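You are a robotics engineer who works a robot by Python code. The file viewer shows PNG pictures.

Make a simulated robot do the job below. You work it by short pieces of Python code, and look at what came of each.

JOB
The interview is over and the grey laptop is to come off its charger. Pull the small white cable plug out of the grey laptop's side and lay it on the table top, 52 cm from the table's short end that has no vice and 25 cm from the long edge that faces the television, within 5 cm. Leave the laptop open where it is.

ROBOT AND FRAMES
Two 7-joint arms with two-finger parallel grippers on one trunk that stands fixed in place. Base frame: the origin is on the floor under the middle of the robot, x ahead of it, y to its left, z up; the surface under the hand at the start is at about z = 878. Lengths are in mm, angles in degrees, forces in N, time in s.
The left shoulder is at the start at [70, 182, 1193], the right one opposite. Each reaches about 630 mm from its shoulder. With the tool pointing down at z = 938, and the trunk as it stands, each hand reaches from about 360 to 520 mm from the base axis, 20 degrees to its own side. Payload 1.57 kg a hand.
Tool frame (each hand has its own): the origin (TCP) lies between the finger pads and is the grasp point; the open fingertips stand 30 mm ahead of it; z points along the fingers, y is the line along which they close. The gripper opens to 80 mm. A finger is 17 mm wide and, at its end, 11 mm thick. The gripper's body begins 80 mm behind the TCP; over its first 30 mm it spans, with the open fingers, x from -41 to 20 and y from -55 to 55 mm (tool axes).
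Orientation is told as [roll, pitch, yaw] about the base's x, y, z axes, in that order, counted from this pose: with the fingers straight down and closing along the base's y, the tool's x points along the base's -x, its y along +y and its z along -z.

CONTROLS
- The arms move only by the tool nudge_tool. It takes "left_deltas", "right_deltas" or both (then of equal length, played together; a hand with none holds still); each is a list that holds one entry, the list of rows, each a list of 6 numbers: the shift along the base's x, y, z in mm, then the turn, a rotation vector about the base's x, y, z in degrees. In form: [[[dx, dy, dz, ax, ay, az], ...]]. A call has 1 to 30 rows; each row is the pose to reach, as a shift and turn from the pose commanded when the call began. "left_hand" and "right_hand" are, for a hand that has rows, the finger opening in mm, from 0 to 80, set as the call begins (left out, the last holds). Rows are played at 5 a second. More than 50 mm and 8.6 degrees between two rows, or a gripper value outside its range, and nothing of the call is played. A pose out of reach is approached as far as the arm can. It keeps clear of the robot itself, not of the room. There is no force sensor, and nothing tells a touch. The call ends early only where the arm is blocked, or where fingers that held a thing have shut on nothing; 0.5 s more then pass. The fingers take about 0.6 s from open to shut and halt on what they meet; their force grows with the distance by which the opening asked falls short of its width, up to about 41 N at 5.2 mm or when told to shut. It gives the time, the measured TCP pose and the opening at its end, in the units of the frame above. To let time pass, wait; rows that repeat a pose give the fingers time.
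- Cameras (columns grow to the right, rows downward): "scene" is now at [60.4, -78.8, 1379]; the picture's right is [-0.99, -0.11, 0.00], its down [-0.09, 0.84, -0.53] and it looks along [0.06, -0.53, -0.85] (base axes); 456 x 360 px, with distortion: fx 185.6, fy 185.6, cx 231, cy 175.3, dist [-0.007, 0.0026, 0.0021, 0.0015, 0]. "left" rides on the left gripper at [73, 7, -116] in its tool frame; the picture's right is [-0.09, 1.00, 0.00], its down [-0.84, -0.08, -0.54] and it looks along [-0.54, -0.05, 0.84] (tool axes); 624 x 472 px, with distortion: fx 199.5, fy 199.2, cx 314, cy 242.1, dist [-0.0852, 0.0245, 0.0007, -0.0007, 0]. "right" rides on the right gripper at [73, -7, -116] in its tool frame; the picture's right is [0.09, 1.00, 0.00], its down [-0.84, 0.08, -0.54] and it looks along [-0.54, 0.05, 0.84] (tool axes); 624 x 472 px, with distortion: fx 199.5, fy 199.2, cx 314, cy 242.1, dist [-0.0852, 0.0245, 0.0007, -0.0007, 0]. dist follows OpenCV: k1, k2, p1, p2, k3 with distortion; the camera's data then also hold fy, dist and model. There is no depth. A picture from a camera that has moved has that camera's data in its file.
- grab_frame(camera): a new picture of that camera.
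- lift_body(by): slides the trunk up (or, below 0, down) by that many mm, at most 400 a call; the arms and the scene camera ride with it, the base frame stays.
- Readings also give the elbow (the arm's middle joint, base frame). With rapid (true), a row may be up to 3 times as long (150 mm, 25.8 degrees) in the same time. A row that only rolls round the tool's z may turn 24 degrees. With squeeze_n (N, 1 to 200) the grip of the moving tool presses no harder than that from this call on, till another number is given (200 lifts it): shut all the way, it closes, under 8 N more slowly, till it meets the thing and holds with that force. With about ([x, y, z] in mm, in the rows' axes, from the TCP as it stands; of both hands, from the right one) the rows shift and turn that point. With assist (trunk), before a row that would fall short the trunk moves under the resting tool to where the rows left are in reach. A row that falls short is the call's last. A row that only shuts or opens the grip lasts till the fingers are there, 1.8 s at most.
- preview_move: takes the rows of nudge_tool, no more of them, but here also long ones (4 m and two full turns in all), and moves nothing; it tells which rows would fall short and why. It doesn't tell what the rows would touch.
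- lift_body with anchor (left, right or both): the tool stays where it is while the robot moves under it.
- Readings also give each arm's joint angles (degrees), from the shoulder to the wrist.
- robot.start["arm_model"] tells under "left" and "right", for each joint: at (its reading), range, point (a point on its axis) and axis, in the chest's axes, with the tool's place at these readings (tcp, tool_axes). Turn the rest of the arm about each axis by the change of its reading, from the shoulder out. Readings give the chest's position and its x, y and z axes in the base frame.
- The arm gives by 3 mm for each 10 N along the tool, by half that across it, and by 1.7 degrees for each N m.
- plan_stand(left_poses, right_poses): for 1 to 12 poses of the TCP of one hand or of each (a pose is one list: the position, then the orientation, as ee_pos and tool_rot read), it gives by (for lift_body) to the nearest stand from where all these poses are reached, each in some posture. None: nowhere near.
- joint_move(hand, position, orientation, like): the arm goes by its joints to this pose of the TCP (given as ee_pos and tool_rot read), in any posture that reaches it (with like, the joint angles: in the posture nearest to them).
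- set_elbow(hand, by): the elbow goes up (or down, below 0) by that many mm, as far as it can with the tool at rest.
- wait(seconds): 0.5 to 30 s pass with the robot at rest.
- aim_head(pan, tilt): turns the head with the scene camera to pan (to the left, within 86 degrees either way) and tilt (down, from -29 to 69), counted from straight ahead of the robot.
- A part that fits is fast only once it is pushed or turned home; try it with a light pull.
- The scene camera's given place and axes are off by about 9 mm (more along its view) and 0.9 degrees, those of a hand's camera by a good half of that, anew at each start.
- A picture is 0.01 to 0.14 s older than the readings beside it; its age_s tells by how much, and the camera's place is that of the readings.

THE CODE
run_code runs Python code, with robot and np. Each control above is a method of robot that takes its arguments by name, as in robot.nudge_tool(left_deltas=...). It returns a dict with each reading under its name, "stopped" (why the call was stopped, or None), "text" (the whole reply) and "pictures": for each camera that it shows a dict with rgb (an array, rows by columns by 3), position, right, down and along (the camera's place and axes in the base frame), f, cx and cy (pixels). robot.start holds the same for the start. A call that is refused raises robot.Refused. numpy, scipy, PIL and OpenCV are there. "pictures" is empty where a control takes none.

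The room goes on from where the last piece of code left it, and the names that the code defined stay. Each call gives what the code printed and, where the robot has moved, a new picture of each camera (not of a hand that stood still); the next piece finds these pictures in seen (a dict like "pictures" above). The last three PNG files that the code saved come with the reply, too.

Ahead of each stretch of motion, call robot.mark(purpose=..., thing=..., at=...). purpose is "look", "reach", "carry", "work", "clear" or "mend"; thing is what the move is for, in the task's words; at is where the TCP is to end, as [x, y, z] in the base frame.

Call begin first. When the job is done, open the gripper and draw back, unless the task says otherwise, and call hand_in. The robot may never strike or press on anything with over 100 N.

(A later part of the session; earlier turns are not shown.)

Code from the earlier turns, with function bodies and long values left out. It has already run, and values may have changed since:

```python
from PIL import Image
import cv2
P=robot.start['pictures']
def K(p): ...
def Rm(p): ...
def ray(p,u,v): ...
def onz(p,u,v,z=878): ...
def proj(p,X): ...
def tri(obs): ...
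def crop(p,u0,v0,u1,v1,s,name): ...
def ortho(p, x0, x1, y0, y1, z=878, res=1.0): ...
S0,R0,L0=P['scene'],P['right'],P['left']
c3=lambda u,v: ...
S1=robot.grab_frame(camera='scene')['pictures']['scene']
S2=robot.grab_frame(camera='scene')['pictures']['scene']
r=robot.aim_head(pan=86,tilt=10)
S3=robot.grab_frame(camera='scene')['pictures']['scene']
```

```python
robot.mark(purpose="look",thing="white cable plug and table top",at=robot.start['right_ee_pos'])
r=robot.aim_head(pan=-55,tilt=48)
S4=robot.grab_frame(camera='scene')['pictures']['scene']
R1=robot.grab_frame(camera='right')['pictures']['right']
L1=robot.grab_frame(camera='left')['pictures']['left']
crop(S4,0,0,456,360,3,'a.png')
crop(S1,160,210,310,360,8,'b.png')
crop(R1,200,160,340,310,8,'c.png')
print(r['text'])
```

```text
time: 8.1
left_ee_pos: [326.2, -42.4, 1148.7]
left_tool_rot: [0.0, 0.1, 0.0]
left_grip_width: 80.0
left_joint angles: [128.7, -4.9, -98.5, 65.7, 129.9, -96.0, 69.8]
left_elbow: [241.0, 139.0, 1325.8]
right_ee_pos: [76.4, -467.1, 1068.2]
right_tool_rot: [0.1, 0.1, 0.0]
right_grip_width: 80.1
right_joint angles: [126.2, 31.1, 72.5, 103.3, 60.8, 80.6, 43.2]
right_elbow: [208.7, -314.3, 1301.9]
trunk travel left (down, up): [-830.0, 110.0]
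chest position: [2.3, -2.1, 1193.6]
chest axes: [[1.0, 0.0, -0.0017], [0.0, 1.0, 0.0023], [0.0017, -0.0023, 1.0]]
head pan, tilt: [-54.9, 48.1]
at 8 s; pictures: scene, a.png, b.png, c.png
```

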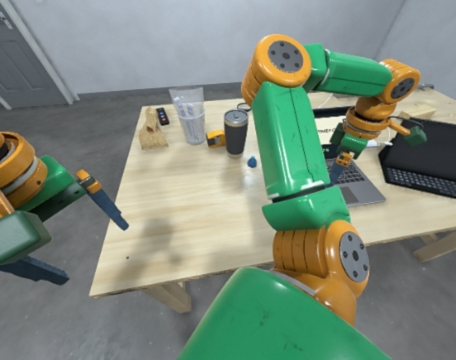

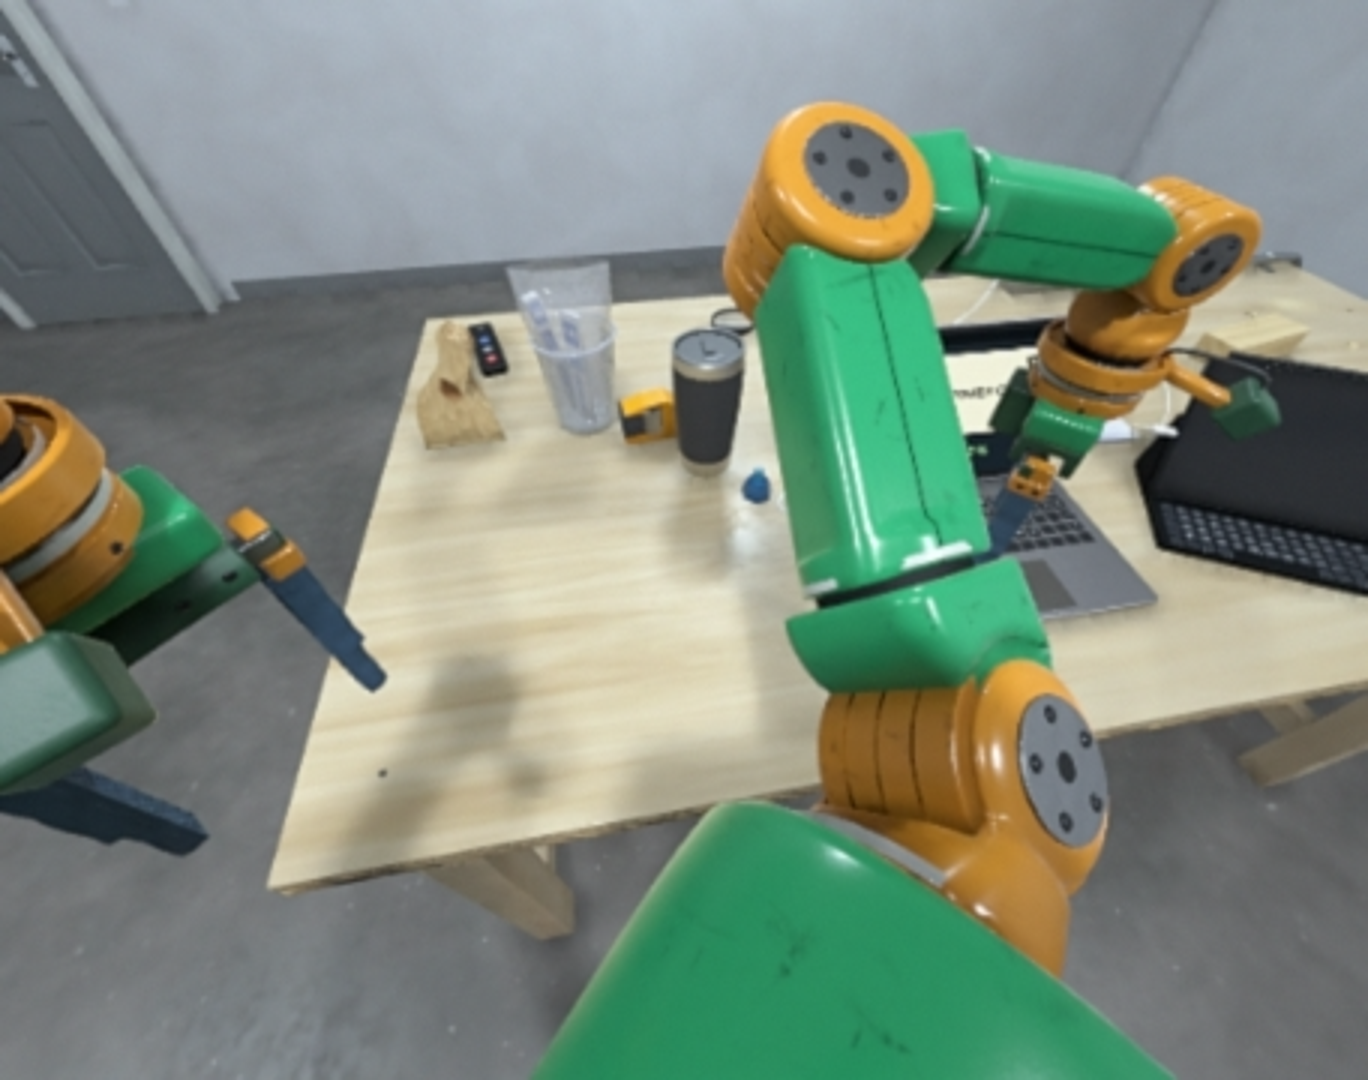

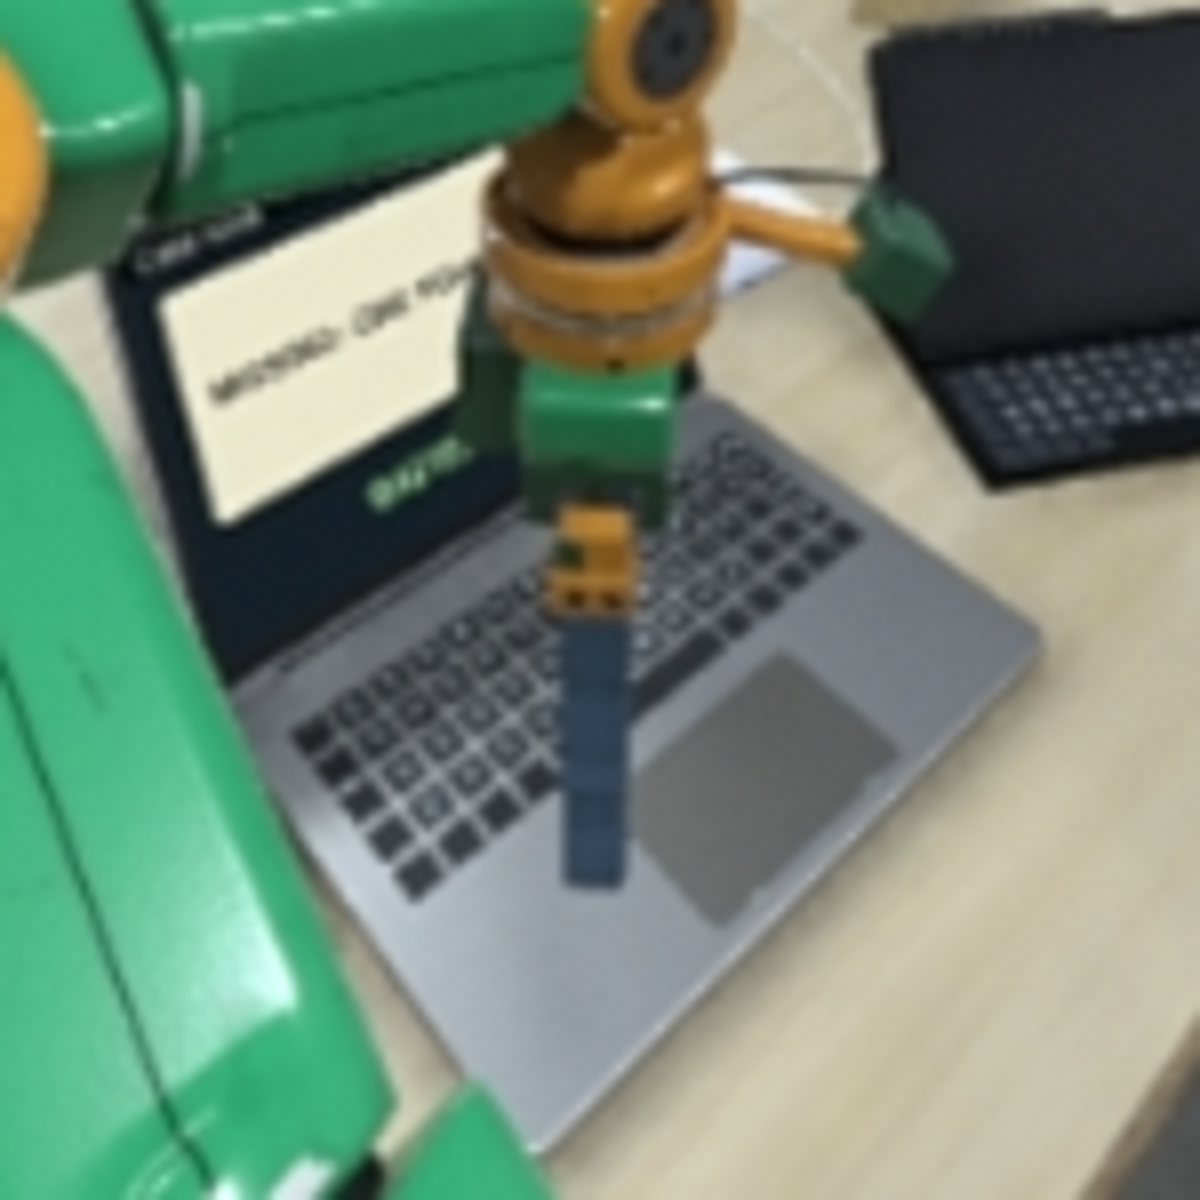

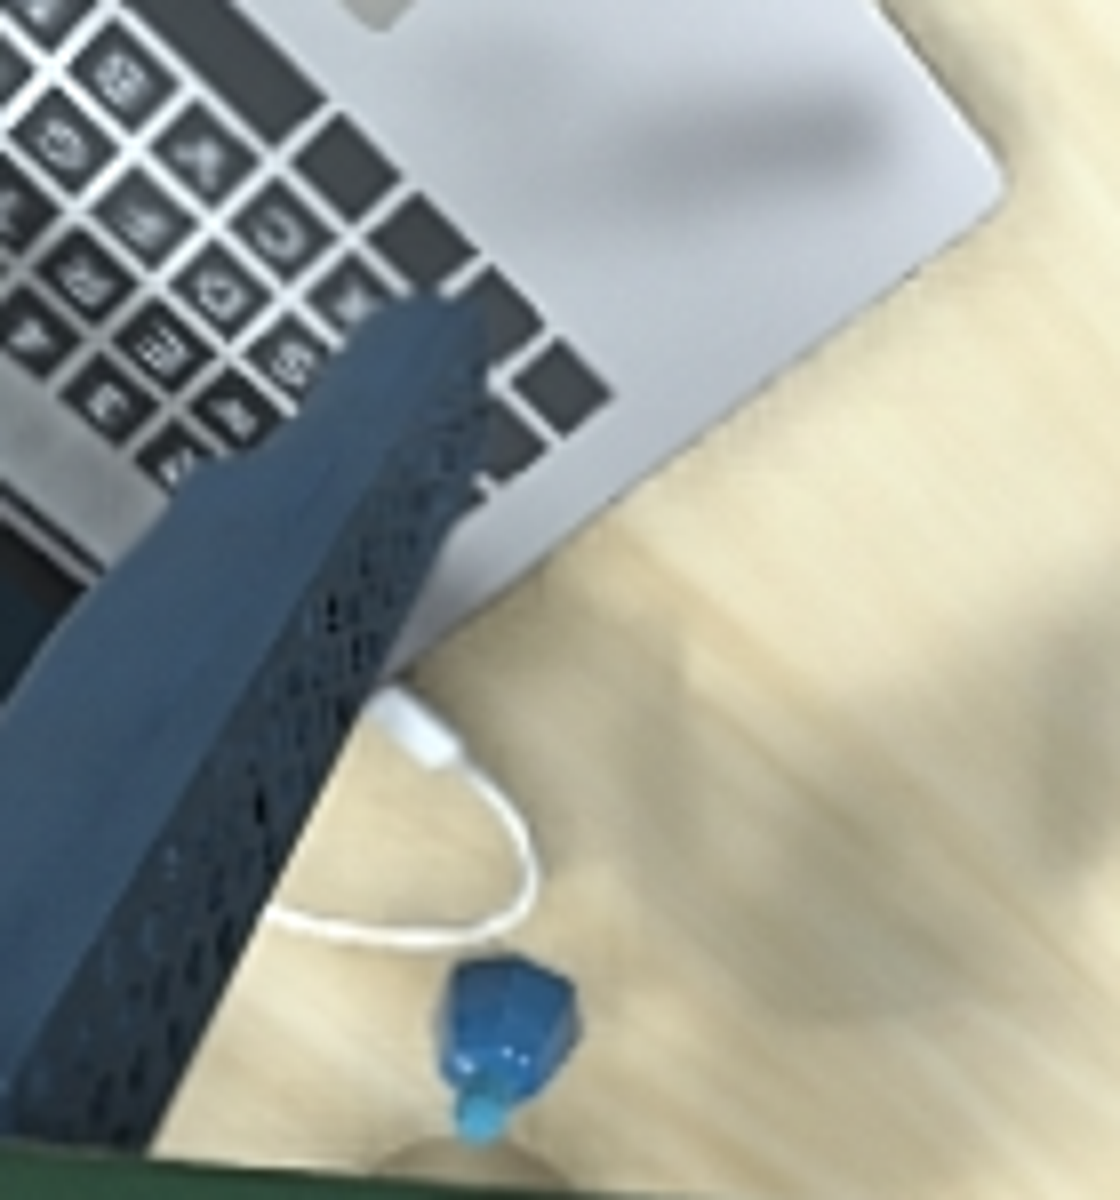

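```python
cc=lambda u0,v0,s:(lambda u,v:(u0+(u+.5)/s-.5,v0+(v+.5)/s-.5))
b=cc(160,210,8); c=cc(200,160,8)
print('key FL',tri([(S1,*b(416,903)),(R1,*c(614,395))]))
print('corner FL',tri([(S1,*b(538,1150)),(R1,*c(1005,188))]))
print('key FR',tri([(S1,*b(866,531)),(R0,*c3(329,114))]))
print('key BR',tri([(S1,*b(730,428)),(R0,*c3(246,303))]))
print('pad BR',tri([(S1,*b(785,650)),(R0,*c3(551,290))]))
print('pad FR',tri([(S1,*b(903,755)),(R0,*c3(643,163))]))
print('pad FL',tri([(S1,*b(718,930)),(R0,*c3(836,400))]))
print('B of battery',tri([(S1,*b(378,493)),(R0,*c3(523,700))]))
print('O of ONE',tri([(S1,*b(362,320)),(R0,*c3(372,790))]))
for z in (878,890):
  print(z,'side',onz(R1,*c(990,210),z),onz(R1,*c(400,660),z),'hinge',onz(S1,*b(228,692),z),onz(R0,*c3(190,325),z),onz(R0,*c3(625,705),z))
print('tumbler',tri([(S4,*c3(708,348)),(S0,*c3(378,268))]),onz(S4,*c3(706,462)))
print('dot',tri([(S4,*c3(382,773)),(S0,*c3(219,862)),(L0,*c3(942,637))]))
print('corner',onz(S4,*c3(268,887)),onz(S4,*c3(426,319)))
crop(L1,0,110,110,220,10,'a.png')
print(robot.preview_move(right_deltas=[[[150,-90,-90,0,0,48],[158,-107,-160,0,0,48],[175,-87,-160,0,0,48],[160,-22,-160,0,0,48]]])['text'])
```

```text
key FL (array([ 144.4, -525.6,  876.3]), [np.float64(3.158711743373199), np.float64(3.158711743373232)])
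corner FL (array([  91.9, -449.5,  880.8]), [np.float64(2.345599745434353), np.float64(2.3455997454343507)])
key FR (array([ -44. , -690.1,  906.6]), [np.float64(5.6137943953225395), np.float64(5.613794395322508)])
key BR (array([  13.6, -810.8,  851.8]), [np.float64(6.486186328828973), np.float64(6.486186328828871)])
pad BR (array([  -3.6, -644.7,  880.2]), [np.float64(4.83299664208147), np.float64(4.832996642081499)])
pad FR (array([ -47.6, -594.9,  885.5]), [np.float64(4.604904230844715), np.float64(4.604904230844719)])
pad FL (array([  30.2, -521.5,  881.6]), [np.float64(4.0801451360285395), np.float64(4.080145136028539)])
B of battery (array([ 194.1, -701.8,  896.9]), [np.float64(2.743523835441625), np.float64(2.7435238354414606)])
O of ONE (array([ 208.8, -742.8,  965. ]), [np.float64(1.3443590261646023), np.float64(1.3443590261647502)])
878 side [  94.9 -451.   878. ] [ 210.6 -573.5  878. ] hinge [ 243.3 -609.   878. ] [  18.9 -807.9  878. ] [ 201.9 -649.2  878. ]
890 side [  91.4 -451.9  890. ] [ 202.5 -569.6  890. ] hinge [ 239.4 -598.5  890. ] [  18.3 -794.8  890. ] [ 194.1 -642.3  890. ]
tumbler (array([ 390.1, -507.4, 1085.8]), [np.float64(2.2544849822958226), np.float64(2.254484982296125)]) [ 422.3 -558.8  878. ]
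dot (array([425.6, -50.7, 879.6]), [np.float64(0.5498139963884285), np.float64(0.8483703766926106), np.float64(0.8476337244874941)])
corner [424.1  53.2 878. ] [1079.7 -590.3  878. ]
right hand would fall short: row 2 (row 2: the arm is stretched; short by 17.0 mm and 0.0 degrees; another posture of the arm reaches the last pose; with assist the robot looks for a place from which the rows are in reach)
at 8 s; pictures: scene, a.png
```

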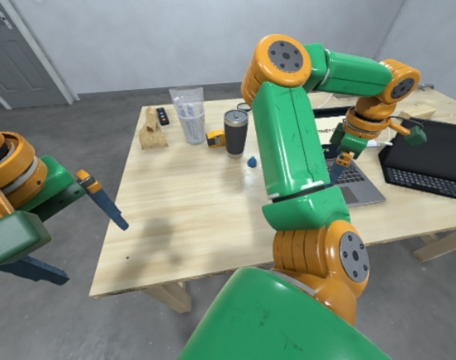

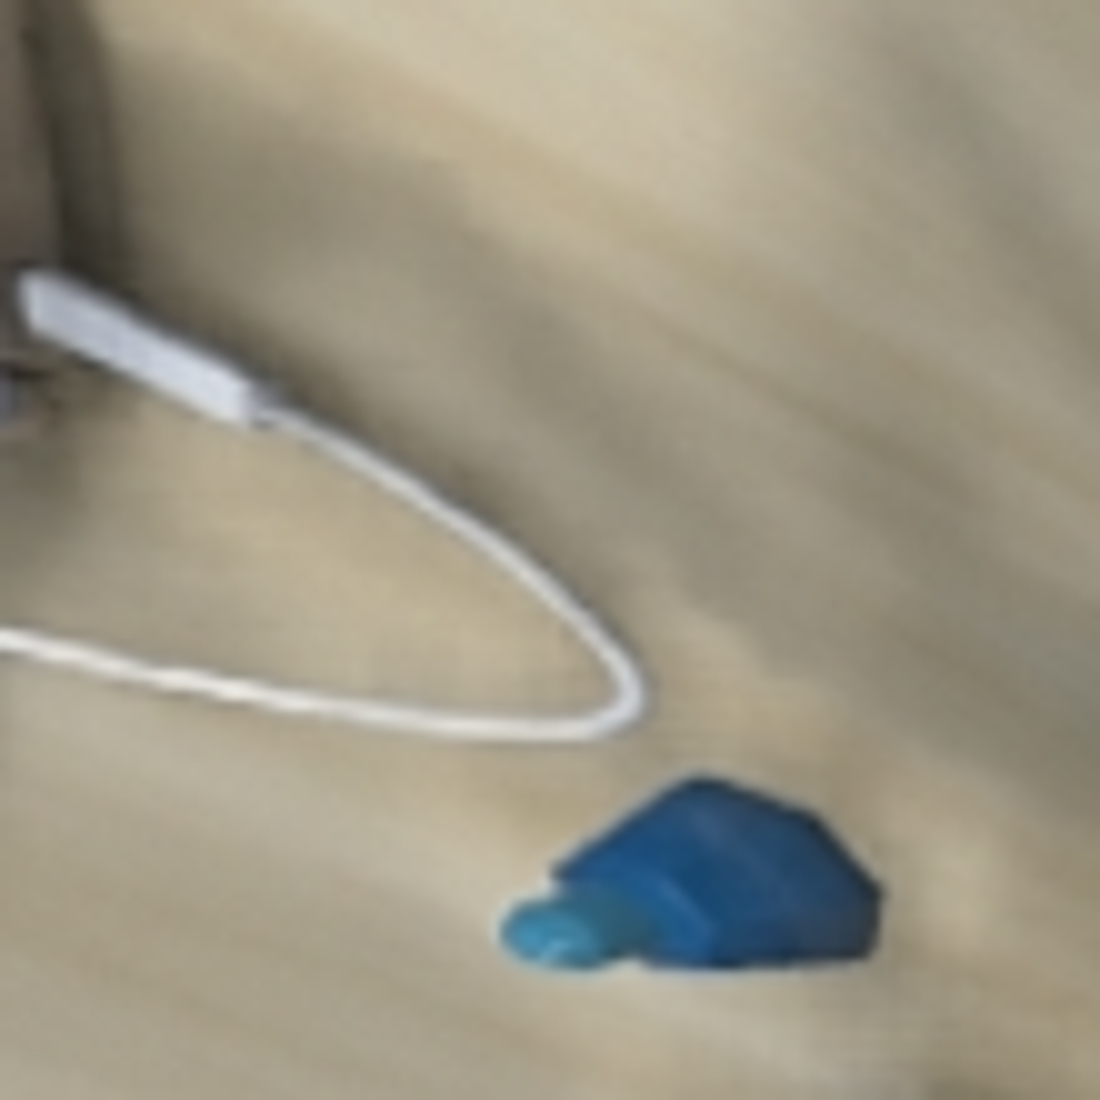

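```python
from scipy.spatial.transform import Rotation as Ro
B0=np.diag([-1.,1,-1])
def Rtool(rpy): return Ro.from_euler('xyz',rpy,degrees=True).as_matrix()@B0
def tcp_from_tip(tip,rpy): return np.array(tip,float)-30*Rtool(rpy)[:,2]
a=np.array([.727,.687,0]); f=np.array([-.687,.727,0])
tip=np.array([232,-574,880.])
for pit in (10,15,20,25):
    rpy=[0,pit,43.4]
    poses=[list(tcp_from_tip(t,rpy))+rpy for t in (tip,tip+20*a,tip+[0,0,60])]+[list(tcp_from_tip([236,-489,880],[0,pit,0]))+[0,pit,0]]
    poses=[[float(x) for x in p] for p in poses]
    w=tip-240*Rtool(rpy)[:,2]
    print(pit,w,np.linalg.norm(w-[70,-181.4,1193.5]),np.linalg.norm(w-[70,-181.4,1133.5]),robot.plan_stand(right_poses=poses)['text'])
```

```text
10 [ 262.3 -545.4 1116.4] 418.8006436698466 411.99082808362306 by: None
15 [ 277.1 -531.3 1111.8] 414.75222300210896 407.20765007833074 by: None
20 [ 291.6 -517.6 1105.5] 412.1829831599598 403.65574328290916 by: None
25 [ 305.7 -504.3 1097.5] 411.1403214871133 401.395102385645 by: None
at 8 s; pictures: scene
```

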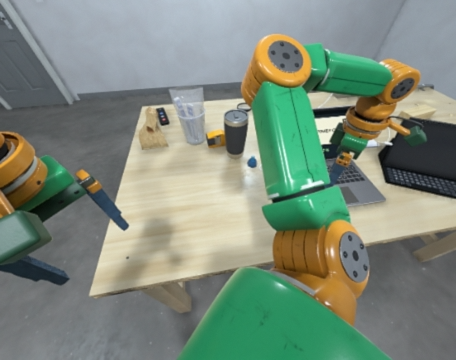

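```python
M=robot.start['arm_model']['right']
def fk(q):
    R=np.eye(3);t=np.zeros(3);pts=[]
    for i in range(7):
        p=np.array(M['point'][i]);ax=np.array(M['axis'][i]);ax/=np.linalg.norm(ax)
        pts.append(R@p+t)
        Ri=Ro.from_rotvec(ax*np.radians(q[i]-M['at'][i])).as_matrix()
        t=R@(p-Ri@p)+t;R=R@Ri
    return R@np.array(M['tcp'])+t,R@np.array(M['tool_axes']).T,np.array(pts)
for q4 in (2,10,20,30,40,50,60,80):
    q=list(M['at']);q[3]=q4
    _,_,pts=fk(q);print(q4,np.linalg.norm(pts[5]-pts[1]))
st=r
cur_p=np.array(st['right_ee_pos']);cur_R=Rtool(st['right_tool_rot'])
def row(p,R): return [float(x) for x in np.r_[np.array(p)-cur_p,Ro.from_matrix(R@cur_R.T).as_rotvec(degrees=True)]]
for rpy in ([0,10,43.4],[0,20,43.4],[0,28,43.4],[-5,20,43.4],[-10,20,43.4],[-10,10,43.4]):
    p=tcp_from_tip(tip,rpy)
    print(rpy,np.linalg.norm(tip-240*Rtool(rpy)[:,2]-[70,-181.4,1193.5]),robot.plan_stand(right_poses=[[float(x) for x in p]+rpy])['text'],'|',robot.preview_move(right_deltas=[[row(p+[0,0,60],Rtool(rpy)),row(p,Rtool(rpy))]])['text'])
```

```text
2 420.78917985668704
10 422.3754488937813
20 421.46913166879926
30 417.36025827275023
40 410.08025197812964
50 399.6848031240161
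60 386.2534715704215
80 350.7172299489689
[0, 10, 43.4] 418.8006436698466 by: None | every row is in reach
[0, 20, 43.4] 412.1829831599598 by: None | every row is in reach
[0, 28, 43.4] 411.25681362212197 by: -100.0 | every row is in reach
[-5, 20, 43.4] 392.3491250350373 by: -100.0 | every row is in reach
[-10, 20, 43.4] 373.32084012200346 by: -100.0 | every row is in reach
[-10, 10, 43.4] 380.50502294932295 by: -100.0 | every row is in reach
at 8 s; pictures: scene
```

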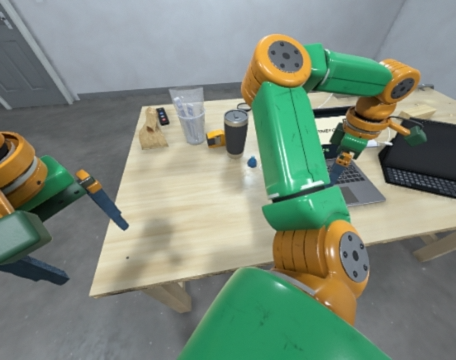

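```python
from scipy.spatial.transform import Slerp
hov=tip+8*a+[0,0,58]; rpyG=[0,20,43.4]
robot.mark(purpose="reach",thing="small white cable plug",at=[float(x) for x in tcp_from_tip(tip,rpyG)])
st=robot.lift_body(by=-60)
print(st['text'])
g=robot.grab_frame(camera='right');R2=g['pictures']['right']
L2=robot.grab_frame(camera='left')['pictures']['left']
hist={'R0':(R0,robot.start),'R1':(R1,r),'R2':(R2,st)}
cmd_p=np.array(st['right_ee_pos']);cmd_R=Rtool(st['right_tool_rot'])
def rows_to(p,R,n,ease=True):
    rv=Ro.from_matrix(R@cmd_R.T).as_rotvec(degrees=True);d=np.array(p)-cmd_p
    out=[]
    for i in range(1,n+1):
        s=i/n
        if ease: s=0.5*s+0.5*(3*s*s-2*s**3)
        out.append([float(x) for x in np.r_[d*s,rv*s]])
    return out
def go(p,R,n,ease=True,**kw):
    global cmd_p,cmd_R,st
    st=robot.nudge_tool(right_deltas=[rows_to(p,R,n,ease)],**kw)
    cmd_p=np.array(p,float);cmd_R=R
    print('cmd',cmd_p,'stopped',st['stopped']);print({k:st[k] for k in st if k.startswith('right') or k in('time','chest position')})
    return st
pv=robot.preview_move(right_deltas=[rows_to(tcp_from_tip(hov,rpyG),Rtool(rpyG),10)])['text'];print(pv)
if 'every row' in pv:
    go(tcp_from_tip(hov,rpyG),Rtool(rpyG),10,right_hand=32)
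    R3=robot.grab_frame(camera='right')['pictures']['right'];hist['R3']=(R3,st)
    L3=robot.grab_frame(camera='left')['pictures']['left']
    crop(R3,0,0,624,472,3,'a.png');crop(R3,250,160,380,270,10,'b.png')
```

```text
time: 9.4
left_ee_pos: [326.9, -42.9, 1089.8]
left_tool_rot: [0.0, 0.1, 0.0]
left_grip_width: 80.0
left_joint angles: [128.9, -4.9, -98.5, 65.7, 130.0, -95.9, 69.8]
left_elbow: [241.9, 139.4, 1265.7]
right_ee_pos: [75.6, -467.9, 1009.2]
right_tool_rot: [0.0, 0.1, 0.0]
right_grip_width: 80.1
right_joint angles: [126.3, 31.1, 72.3, 103.2, 60.7, 80.7, 43.2]
right_elbow: [206.5, -311.0, 1243.5]
trunk travel left (down, up): [-770.0, 170.0]
chest position: [2.0, -1.8, 1132.0]
chest axes: [[1.0, 0.0, -0.0015], [0.0, 1.0, 0.0021], [0.0015, -0.0021, 1.0]]
head pan, tilt: [-54.9, 48.1]
every row is in reach
cmd [ 245.3 -561.5  966.2] stopped None
{'time': 12.6, 'right_ee_pos': [245.1, -560.4, 965.6], 'right_tool_rot': [0.0, 19.8, 43.5], 'right_grip_width': 31.9, 'right_joint angles': [101.1, 30.4, 93.7, 52.0, 60.3, 77.2, 56.7], 'right_elbow': [245.5, -312.6, 1168.3], "right joints allow a turn about the tool's z of": [110.0, -260.0], 'chest position': [2.6, -1.8, 1133.1]}
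at 13 s; pictures: scene, right, left, a.png, b.png
```

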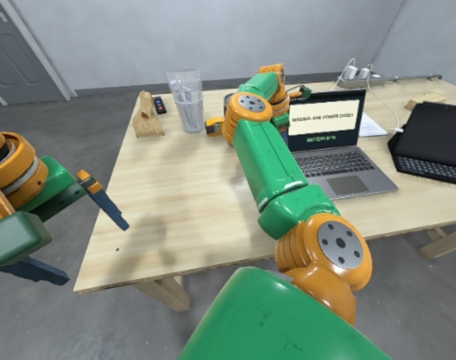

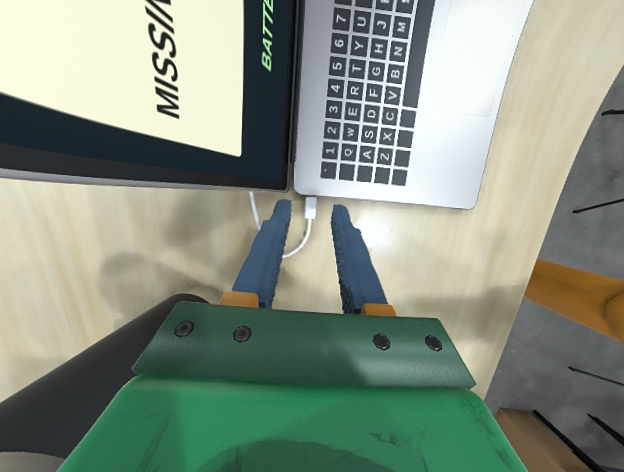

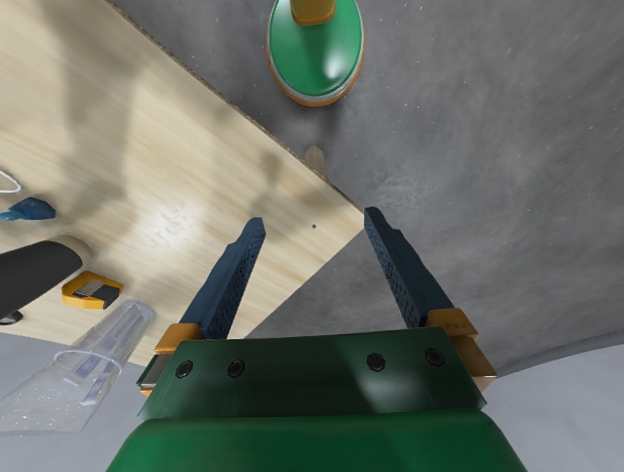

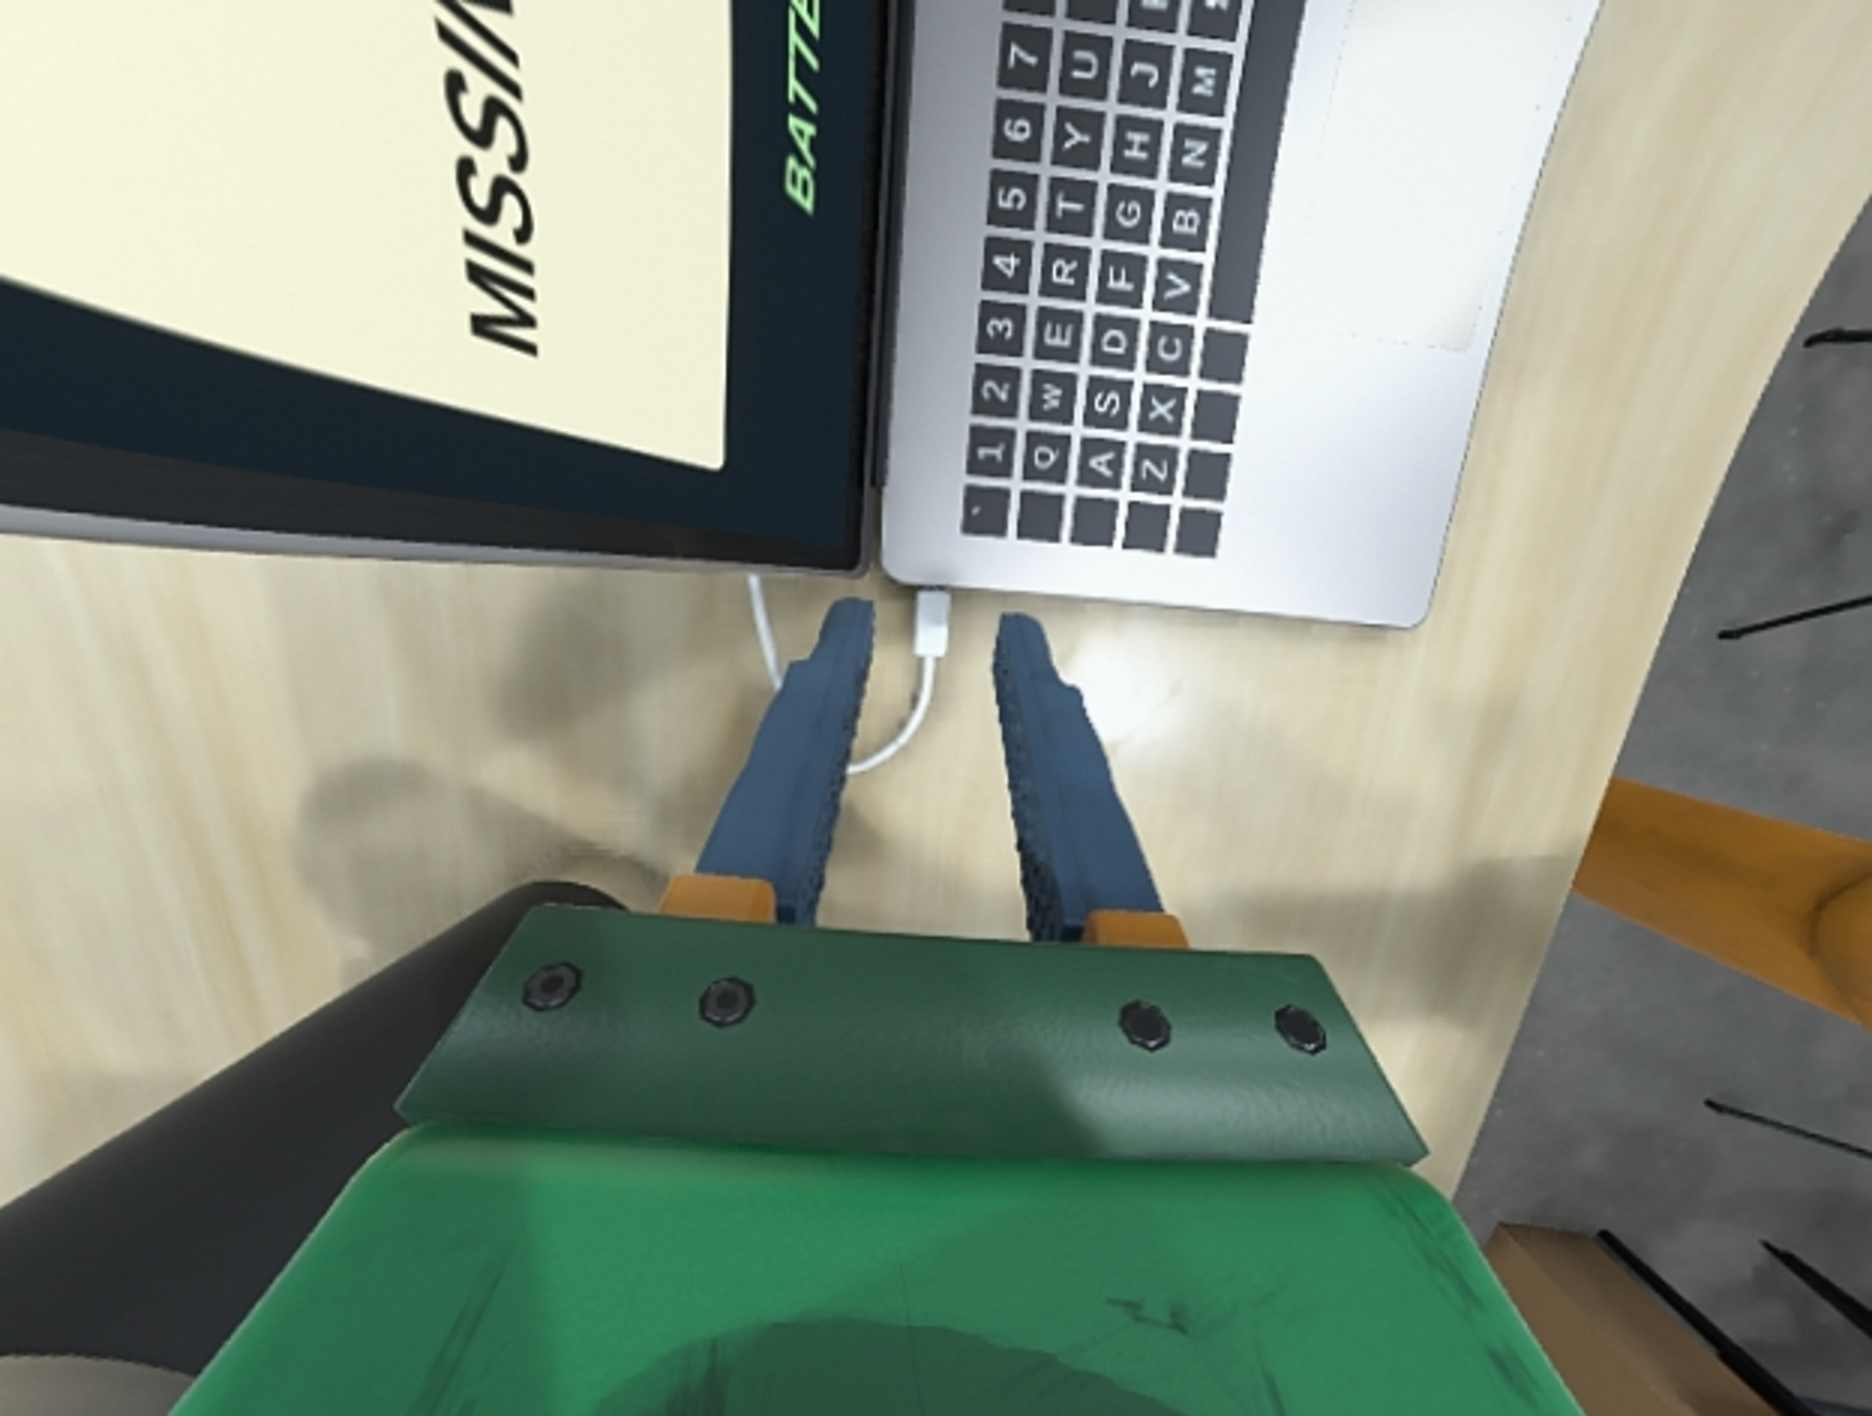

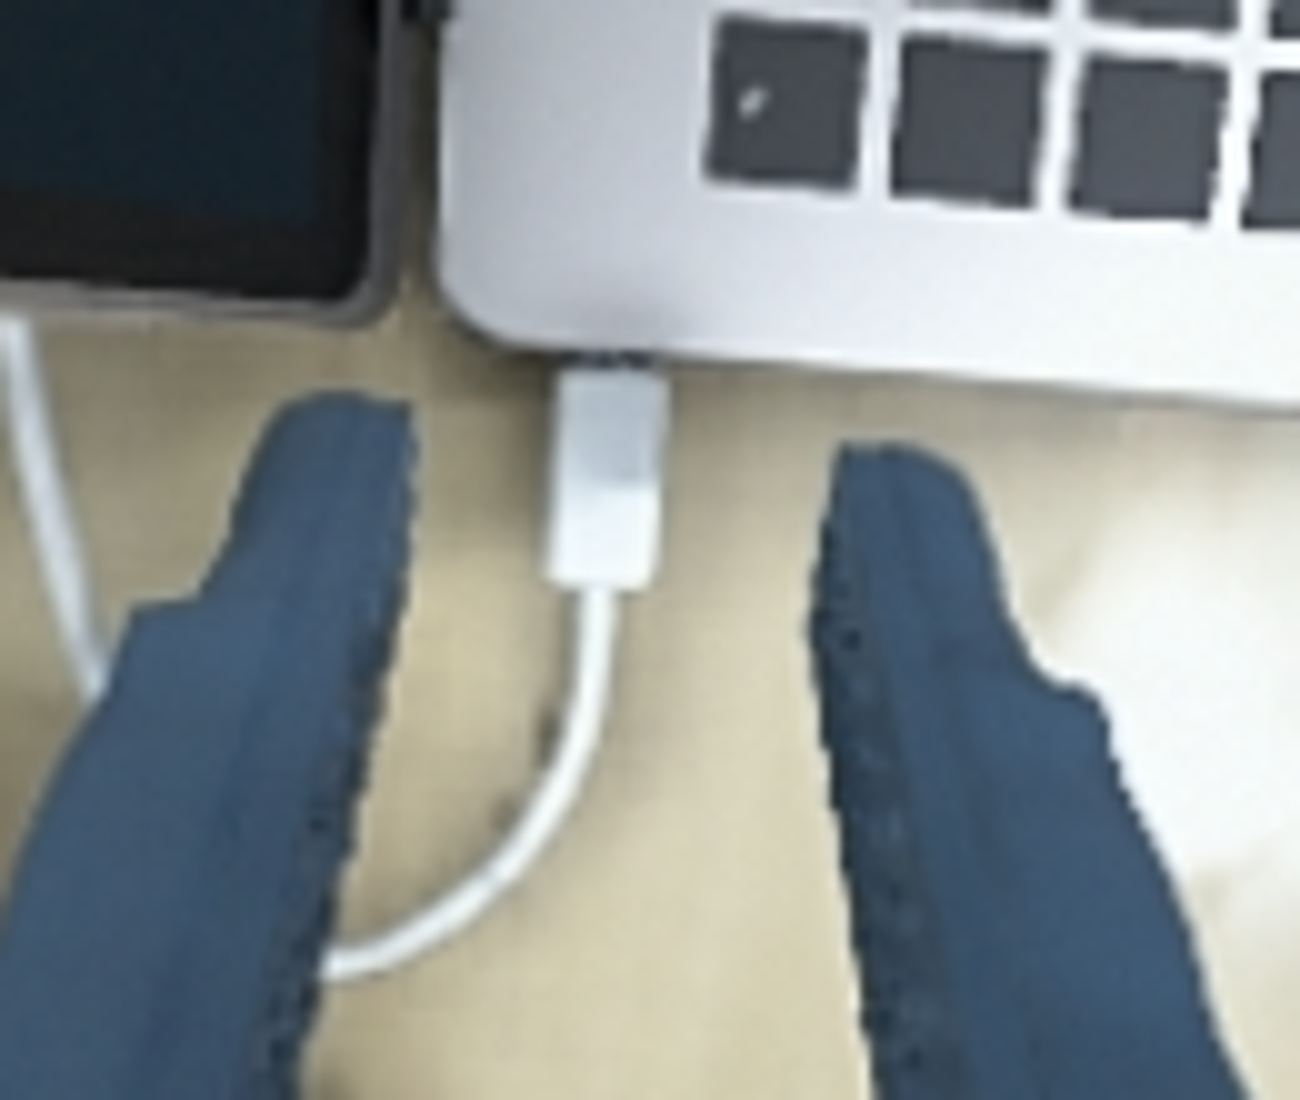

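```python
O=np.array([232,-574,0.])
def ortho2(p,a0,a1,f0,f1,z,res=0.5):
    As=np.arange(a0,a1,res);Fs=np.arange(f0,f1,res)
    A_,F_=np.meshgrid(As,Fs,indexing='ij')
    W=O+A_.reshape(-1,1)*a+F_.reshape(-1,1)*f+[0,0,z]
    uv=proj(p,W).reshape(len(As),len(Fs),2).astype(np.float32)
    return cv2.remap(p['rgb'],uv[...,0],uv[...,1],cv2.INTER_CUBIC)
ims=[ortho2(p,-230,130,-90,200,892) for p in (R1,R2,R3)]
Image.fromarray(np.hstack(ims)).save('a.png')
crop(R2,200,170,400,320,8,'b.png')
for k,(p,s) in hist.items():
    Rt=Rtool(s['right_tool_rot']);print(k,Rt.T@(p['position']-np.array(s['right_ee_pos'])),(Rm(p)@Rt).round(4).tolist())
s=hist['R3'][1];Rt=Rtool(s['right_tool_rot'])
for x in (8.5,-8.5):
  for y in (-16,16): print(x,y,(proj(R3,np.array(s['right_ee_pos'])+Rt@[x,y,30])[0]+.5-[250,160])*10)
```

```text
R0 [  72.3   -7.3 -115.5] [[0.0934, 0.9956, -0.0003], [-0.8368, 0.0783, -0.5421], [-0.5397, 0.0508, 0.8403]]
R1 [  72.1   -7.2 -115.6] [[0.0935, 0.9956, 0.0004], [-0.8374, 0.0788, -0.541], [-0.5388, 0.0502, 0.8409]]
R2 [  71.8   -5.3 -116.3] [[0.0929, 0.9957, 0.0007], [-0.837, 0.0785, -0.5416], [-0.5393, 0.0498, 0.8407]]
R3 [  72.5   -6.5 -117.3] [[0.0921, 0.9957, -0.0016], [-0.8373, 0.0765, -0.5412], [-0.5388, 0.0512, 0.8408]]
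8.5 -16 [448.2 488.2]
8.5 16 [847.6 522.1]
-8.5 -16 [440.  675.6]
-8.5 16 [818.5 705.9]
at 13 s; pictures: a.png, b.png
```

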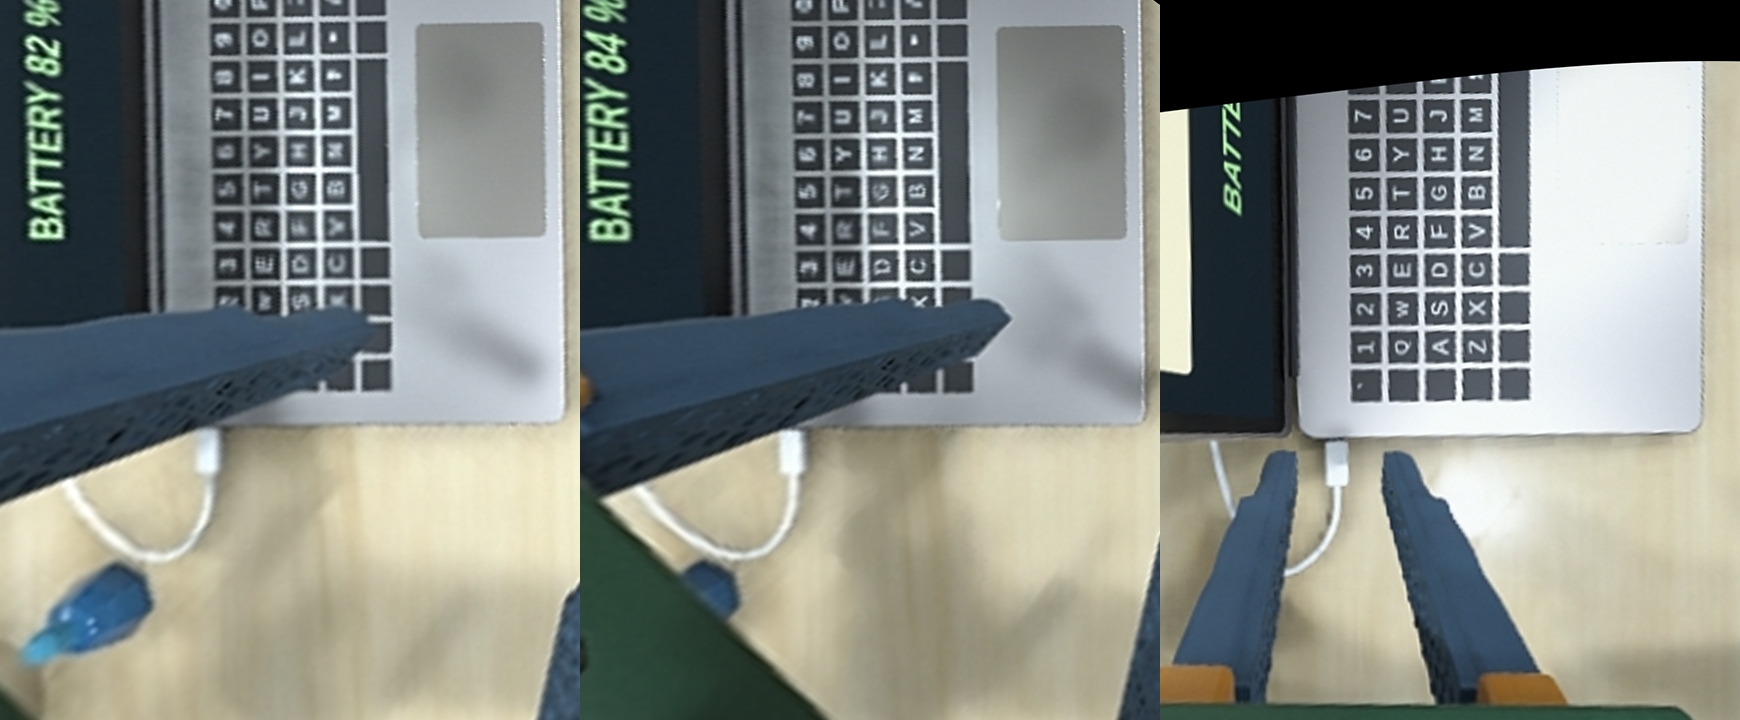

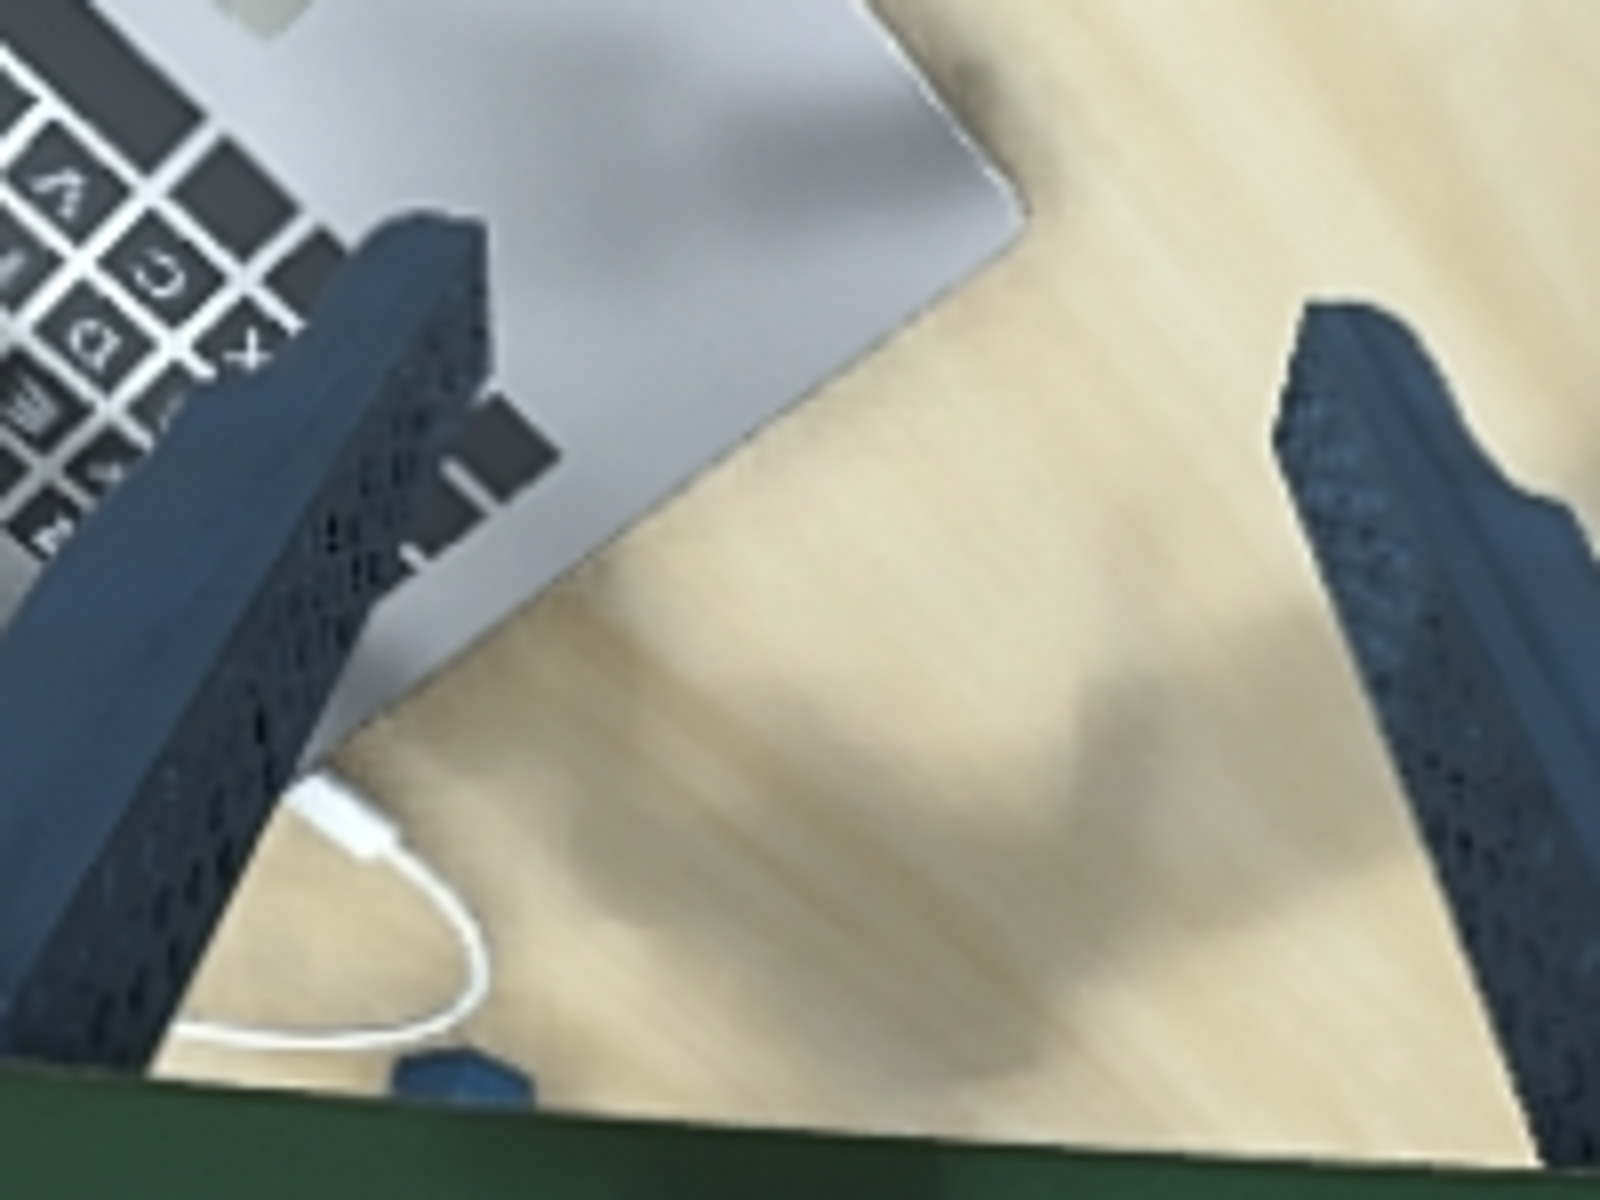

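```python
from scipy.optimize import least_squares
from scipy.ndimage import map_coordinates, gaussian_filter
def gray(im): return cv2.cvtColor(im,cv2.COLOR_RGB2GRAY).astype(np.float32)
Z0=881;res=.25;A0,F0=-230,-90
def W_(i,j,z=Z0): return O+(A0+i*res)*a+(F0+j*res)*f+[0,0,z]
def key_matches(ref,others):
    oref=gaussian_filter(gray(ortho2(hist[ref][0],A0,130,F0,200,Z0,res)),2)
    oo={k:gaussian_filter(gray(ortho2(hist[k][0],A0,130,F0,200,Z0,res)),2) for k in others}
    out=[];h=44;m=22
    for aa in np.arange(-165,-25,19):
        for ff in np.arange(14,100,15):
            i=int((aa-A0)/res);j=int((ff-F0)/res)
            T=oref[i-h:i+h+1,j-h:j+h+1];ob={ref:proj(hist[ref][0],W_(i,j))[0]}
            if T.min()<3: continue
            for k in others:
                Sx=oo[k][i-h-m:i+h+m+1,j-h-m:j+h+m+1]
                if Sx.min()<3: continue
                C=cv2.matchTemplate(Sx,T,cv2.TM_CCOEFF_NORMED)
                y,x=np.unravel_index(C.argmax(),C.shape)
                if C.max()>.8 and 0<y<2*m and 0<x<2*m:
                    dy=.5*(C[y-1,x]-C[y+1,x])/(C[y-1,x]-2*C[y,x]+C[y+1,x]);dx=.5*(C[y,x-1]-C[y,x+1])/(C[y,x-1]-2*C[y,x]+C[y,x+1])
                    ob[k]=proj(hist[k][0],W_(i+y+dy-m,j+x+dx-m))[0]
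            if len(ob)>1: out.append((W_(i,j),ob))
    return out
KM=key_matches('R3',['R1','R2']);print(len(KM),sum(len(o) for _,o in KM))
print(np.mean([tri([(hist[k][0],*uv) for k,uv in o.items()])[0][2] for _,o in KM]))
# table edge points
el=np.array([-1,-1,0])/2**.5; en=np.array([1,-1,0])/2**.5; C0=np.array([425,55,878.])
def edge_pts(p,s0,s1,el=el,en=en):
    out=[];im=p['rgb'].astype(np.float32);G=im[...,0]
    for s in np.arange(s0,s1,15):
        t=np.arange(-25,25,.2);uv=proj(p,C0+s*el+t[:,None]*en)
        if uv.min()<2 or uv[:,0].max()>im.shape[1]-3 or uv[:,1].max()>im.shape[0]-3: continue
        v=map_coordinates(G,[uv[:,1],uv[:,0]],order=1);d=gaussian_filter(v,4,order=1)
        out.append(uv[d.argmax()])
    return np.array(out)
EP={'R1':edge_pts(R1,100,740),'R2':edge_pts(R2,150,740),'R3':edge_pts(R3,400,700)}
for k,e in EP.items(): print(k,np.array([(onz(hist[k][0],*uv)-C0)@en for uv in e]))
for k,p in (('L1',L1),('L2',L2)): print(k,np.array([(onz(p,*uv)-C0)@en for uv in edge_pts(p,30,450)]))
```

```text
33 99
881.0462893185295
R1 [ 6.9  6.3  6.3  6.1  6.   5.6  5.   5.   5.2  5.2  4.4  4.   4.   4.
  4.4  4.2  3.8  3.6  3.6  3.4  3.2  2.8  2.6  2.6  2.6  2.2  2.2  1.8
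  1.6  1.4  1.2  1.2  0.8  0.6  0.8  0.8  0.4 -0.  -0.  -0.2 -0.2 -0.4
 -0.6]
R2 [ 6.6  6.   6.2  5.4  6.   6.   5.2  5.2  5.2  4.6  4.4  4.2  4.6  4.2
  4.   3.8  3.4  3.6  3.2  3.2  2.8  2.2  2.4  2.   2.   1.8  1.6  1.4
  1.2  1.   1.   0.8  0.6  0.6  0.2  0.  -0.2]
R3 [13.2 12.8 12.  11.8 11.2 11.2 10.4  9.6  9.6  9.2  8.8  8.2  8.   7.4
  6.6  6.6  6.4  5.4  5.2  5. ]
L1 [1.3 1.9 1.3 1.5 1.9 2.5 2.5 2.4 2.4 2.8 3.2 3.  3.6 2.6 4.  3.6 4.2 3.2
 4.2 4.6 4.8 4.6 4.6 5.2 5.  5.2 5.4 5.4]
L2 [2.6 2.8 2.2 2.4 0.4 2.6 3.2 3.6 3.6 3.6 3.6 3.8 4.  4.  4.4 4.8 4.8 1.
 5.  4.8 5.4 5.4 5.4 5.6 5.6 5.8]
at 13 s; pictures: none, as the robot has not moved
```

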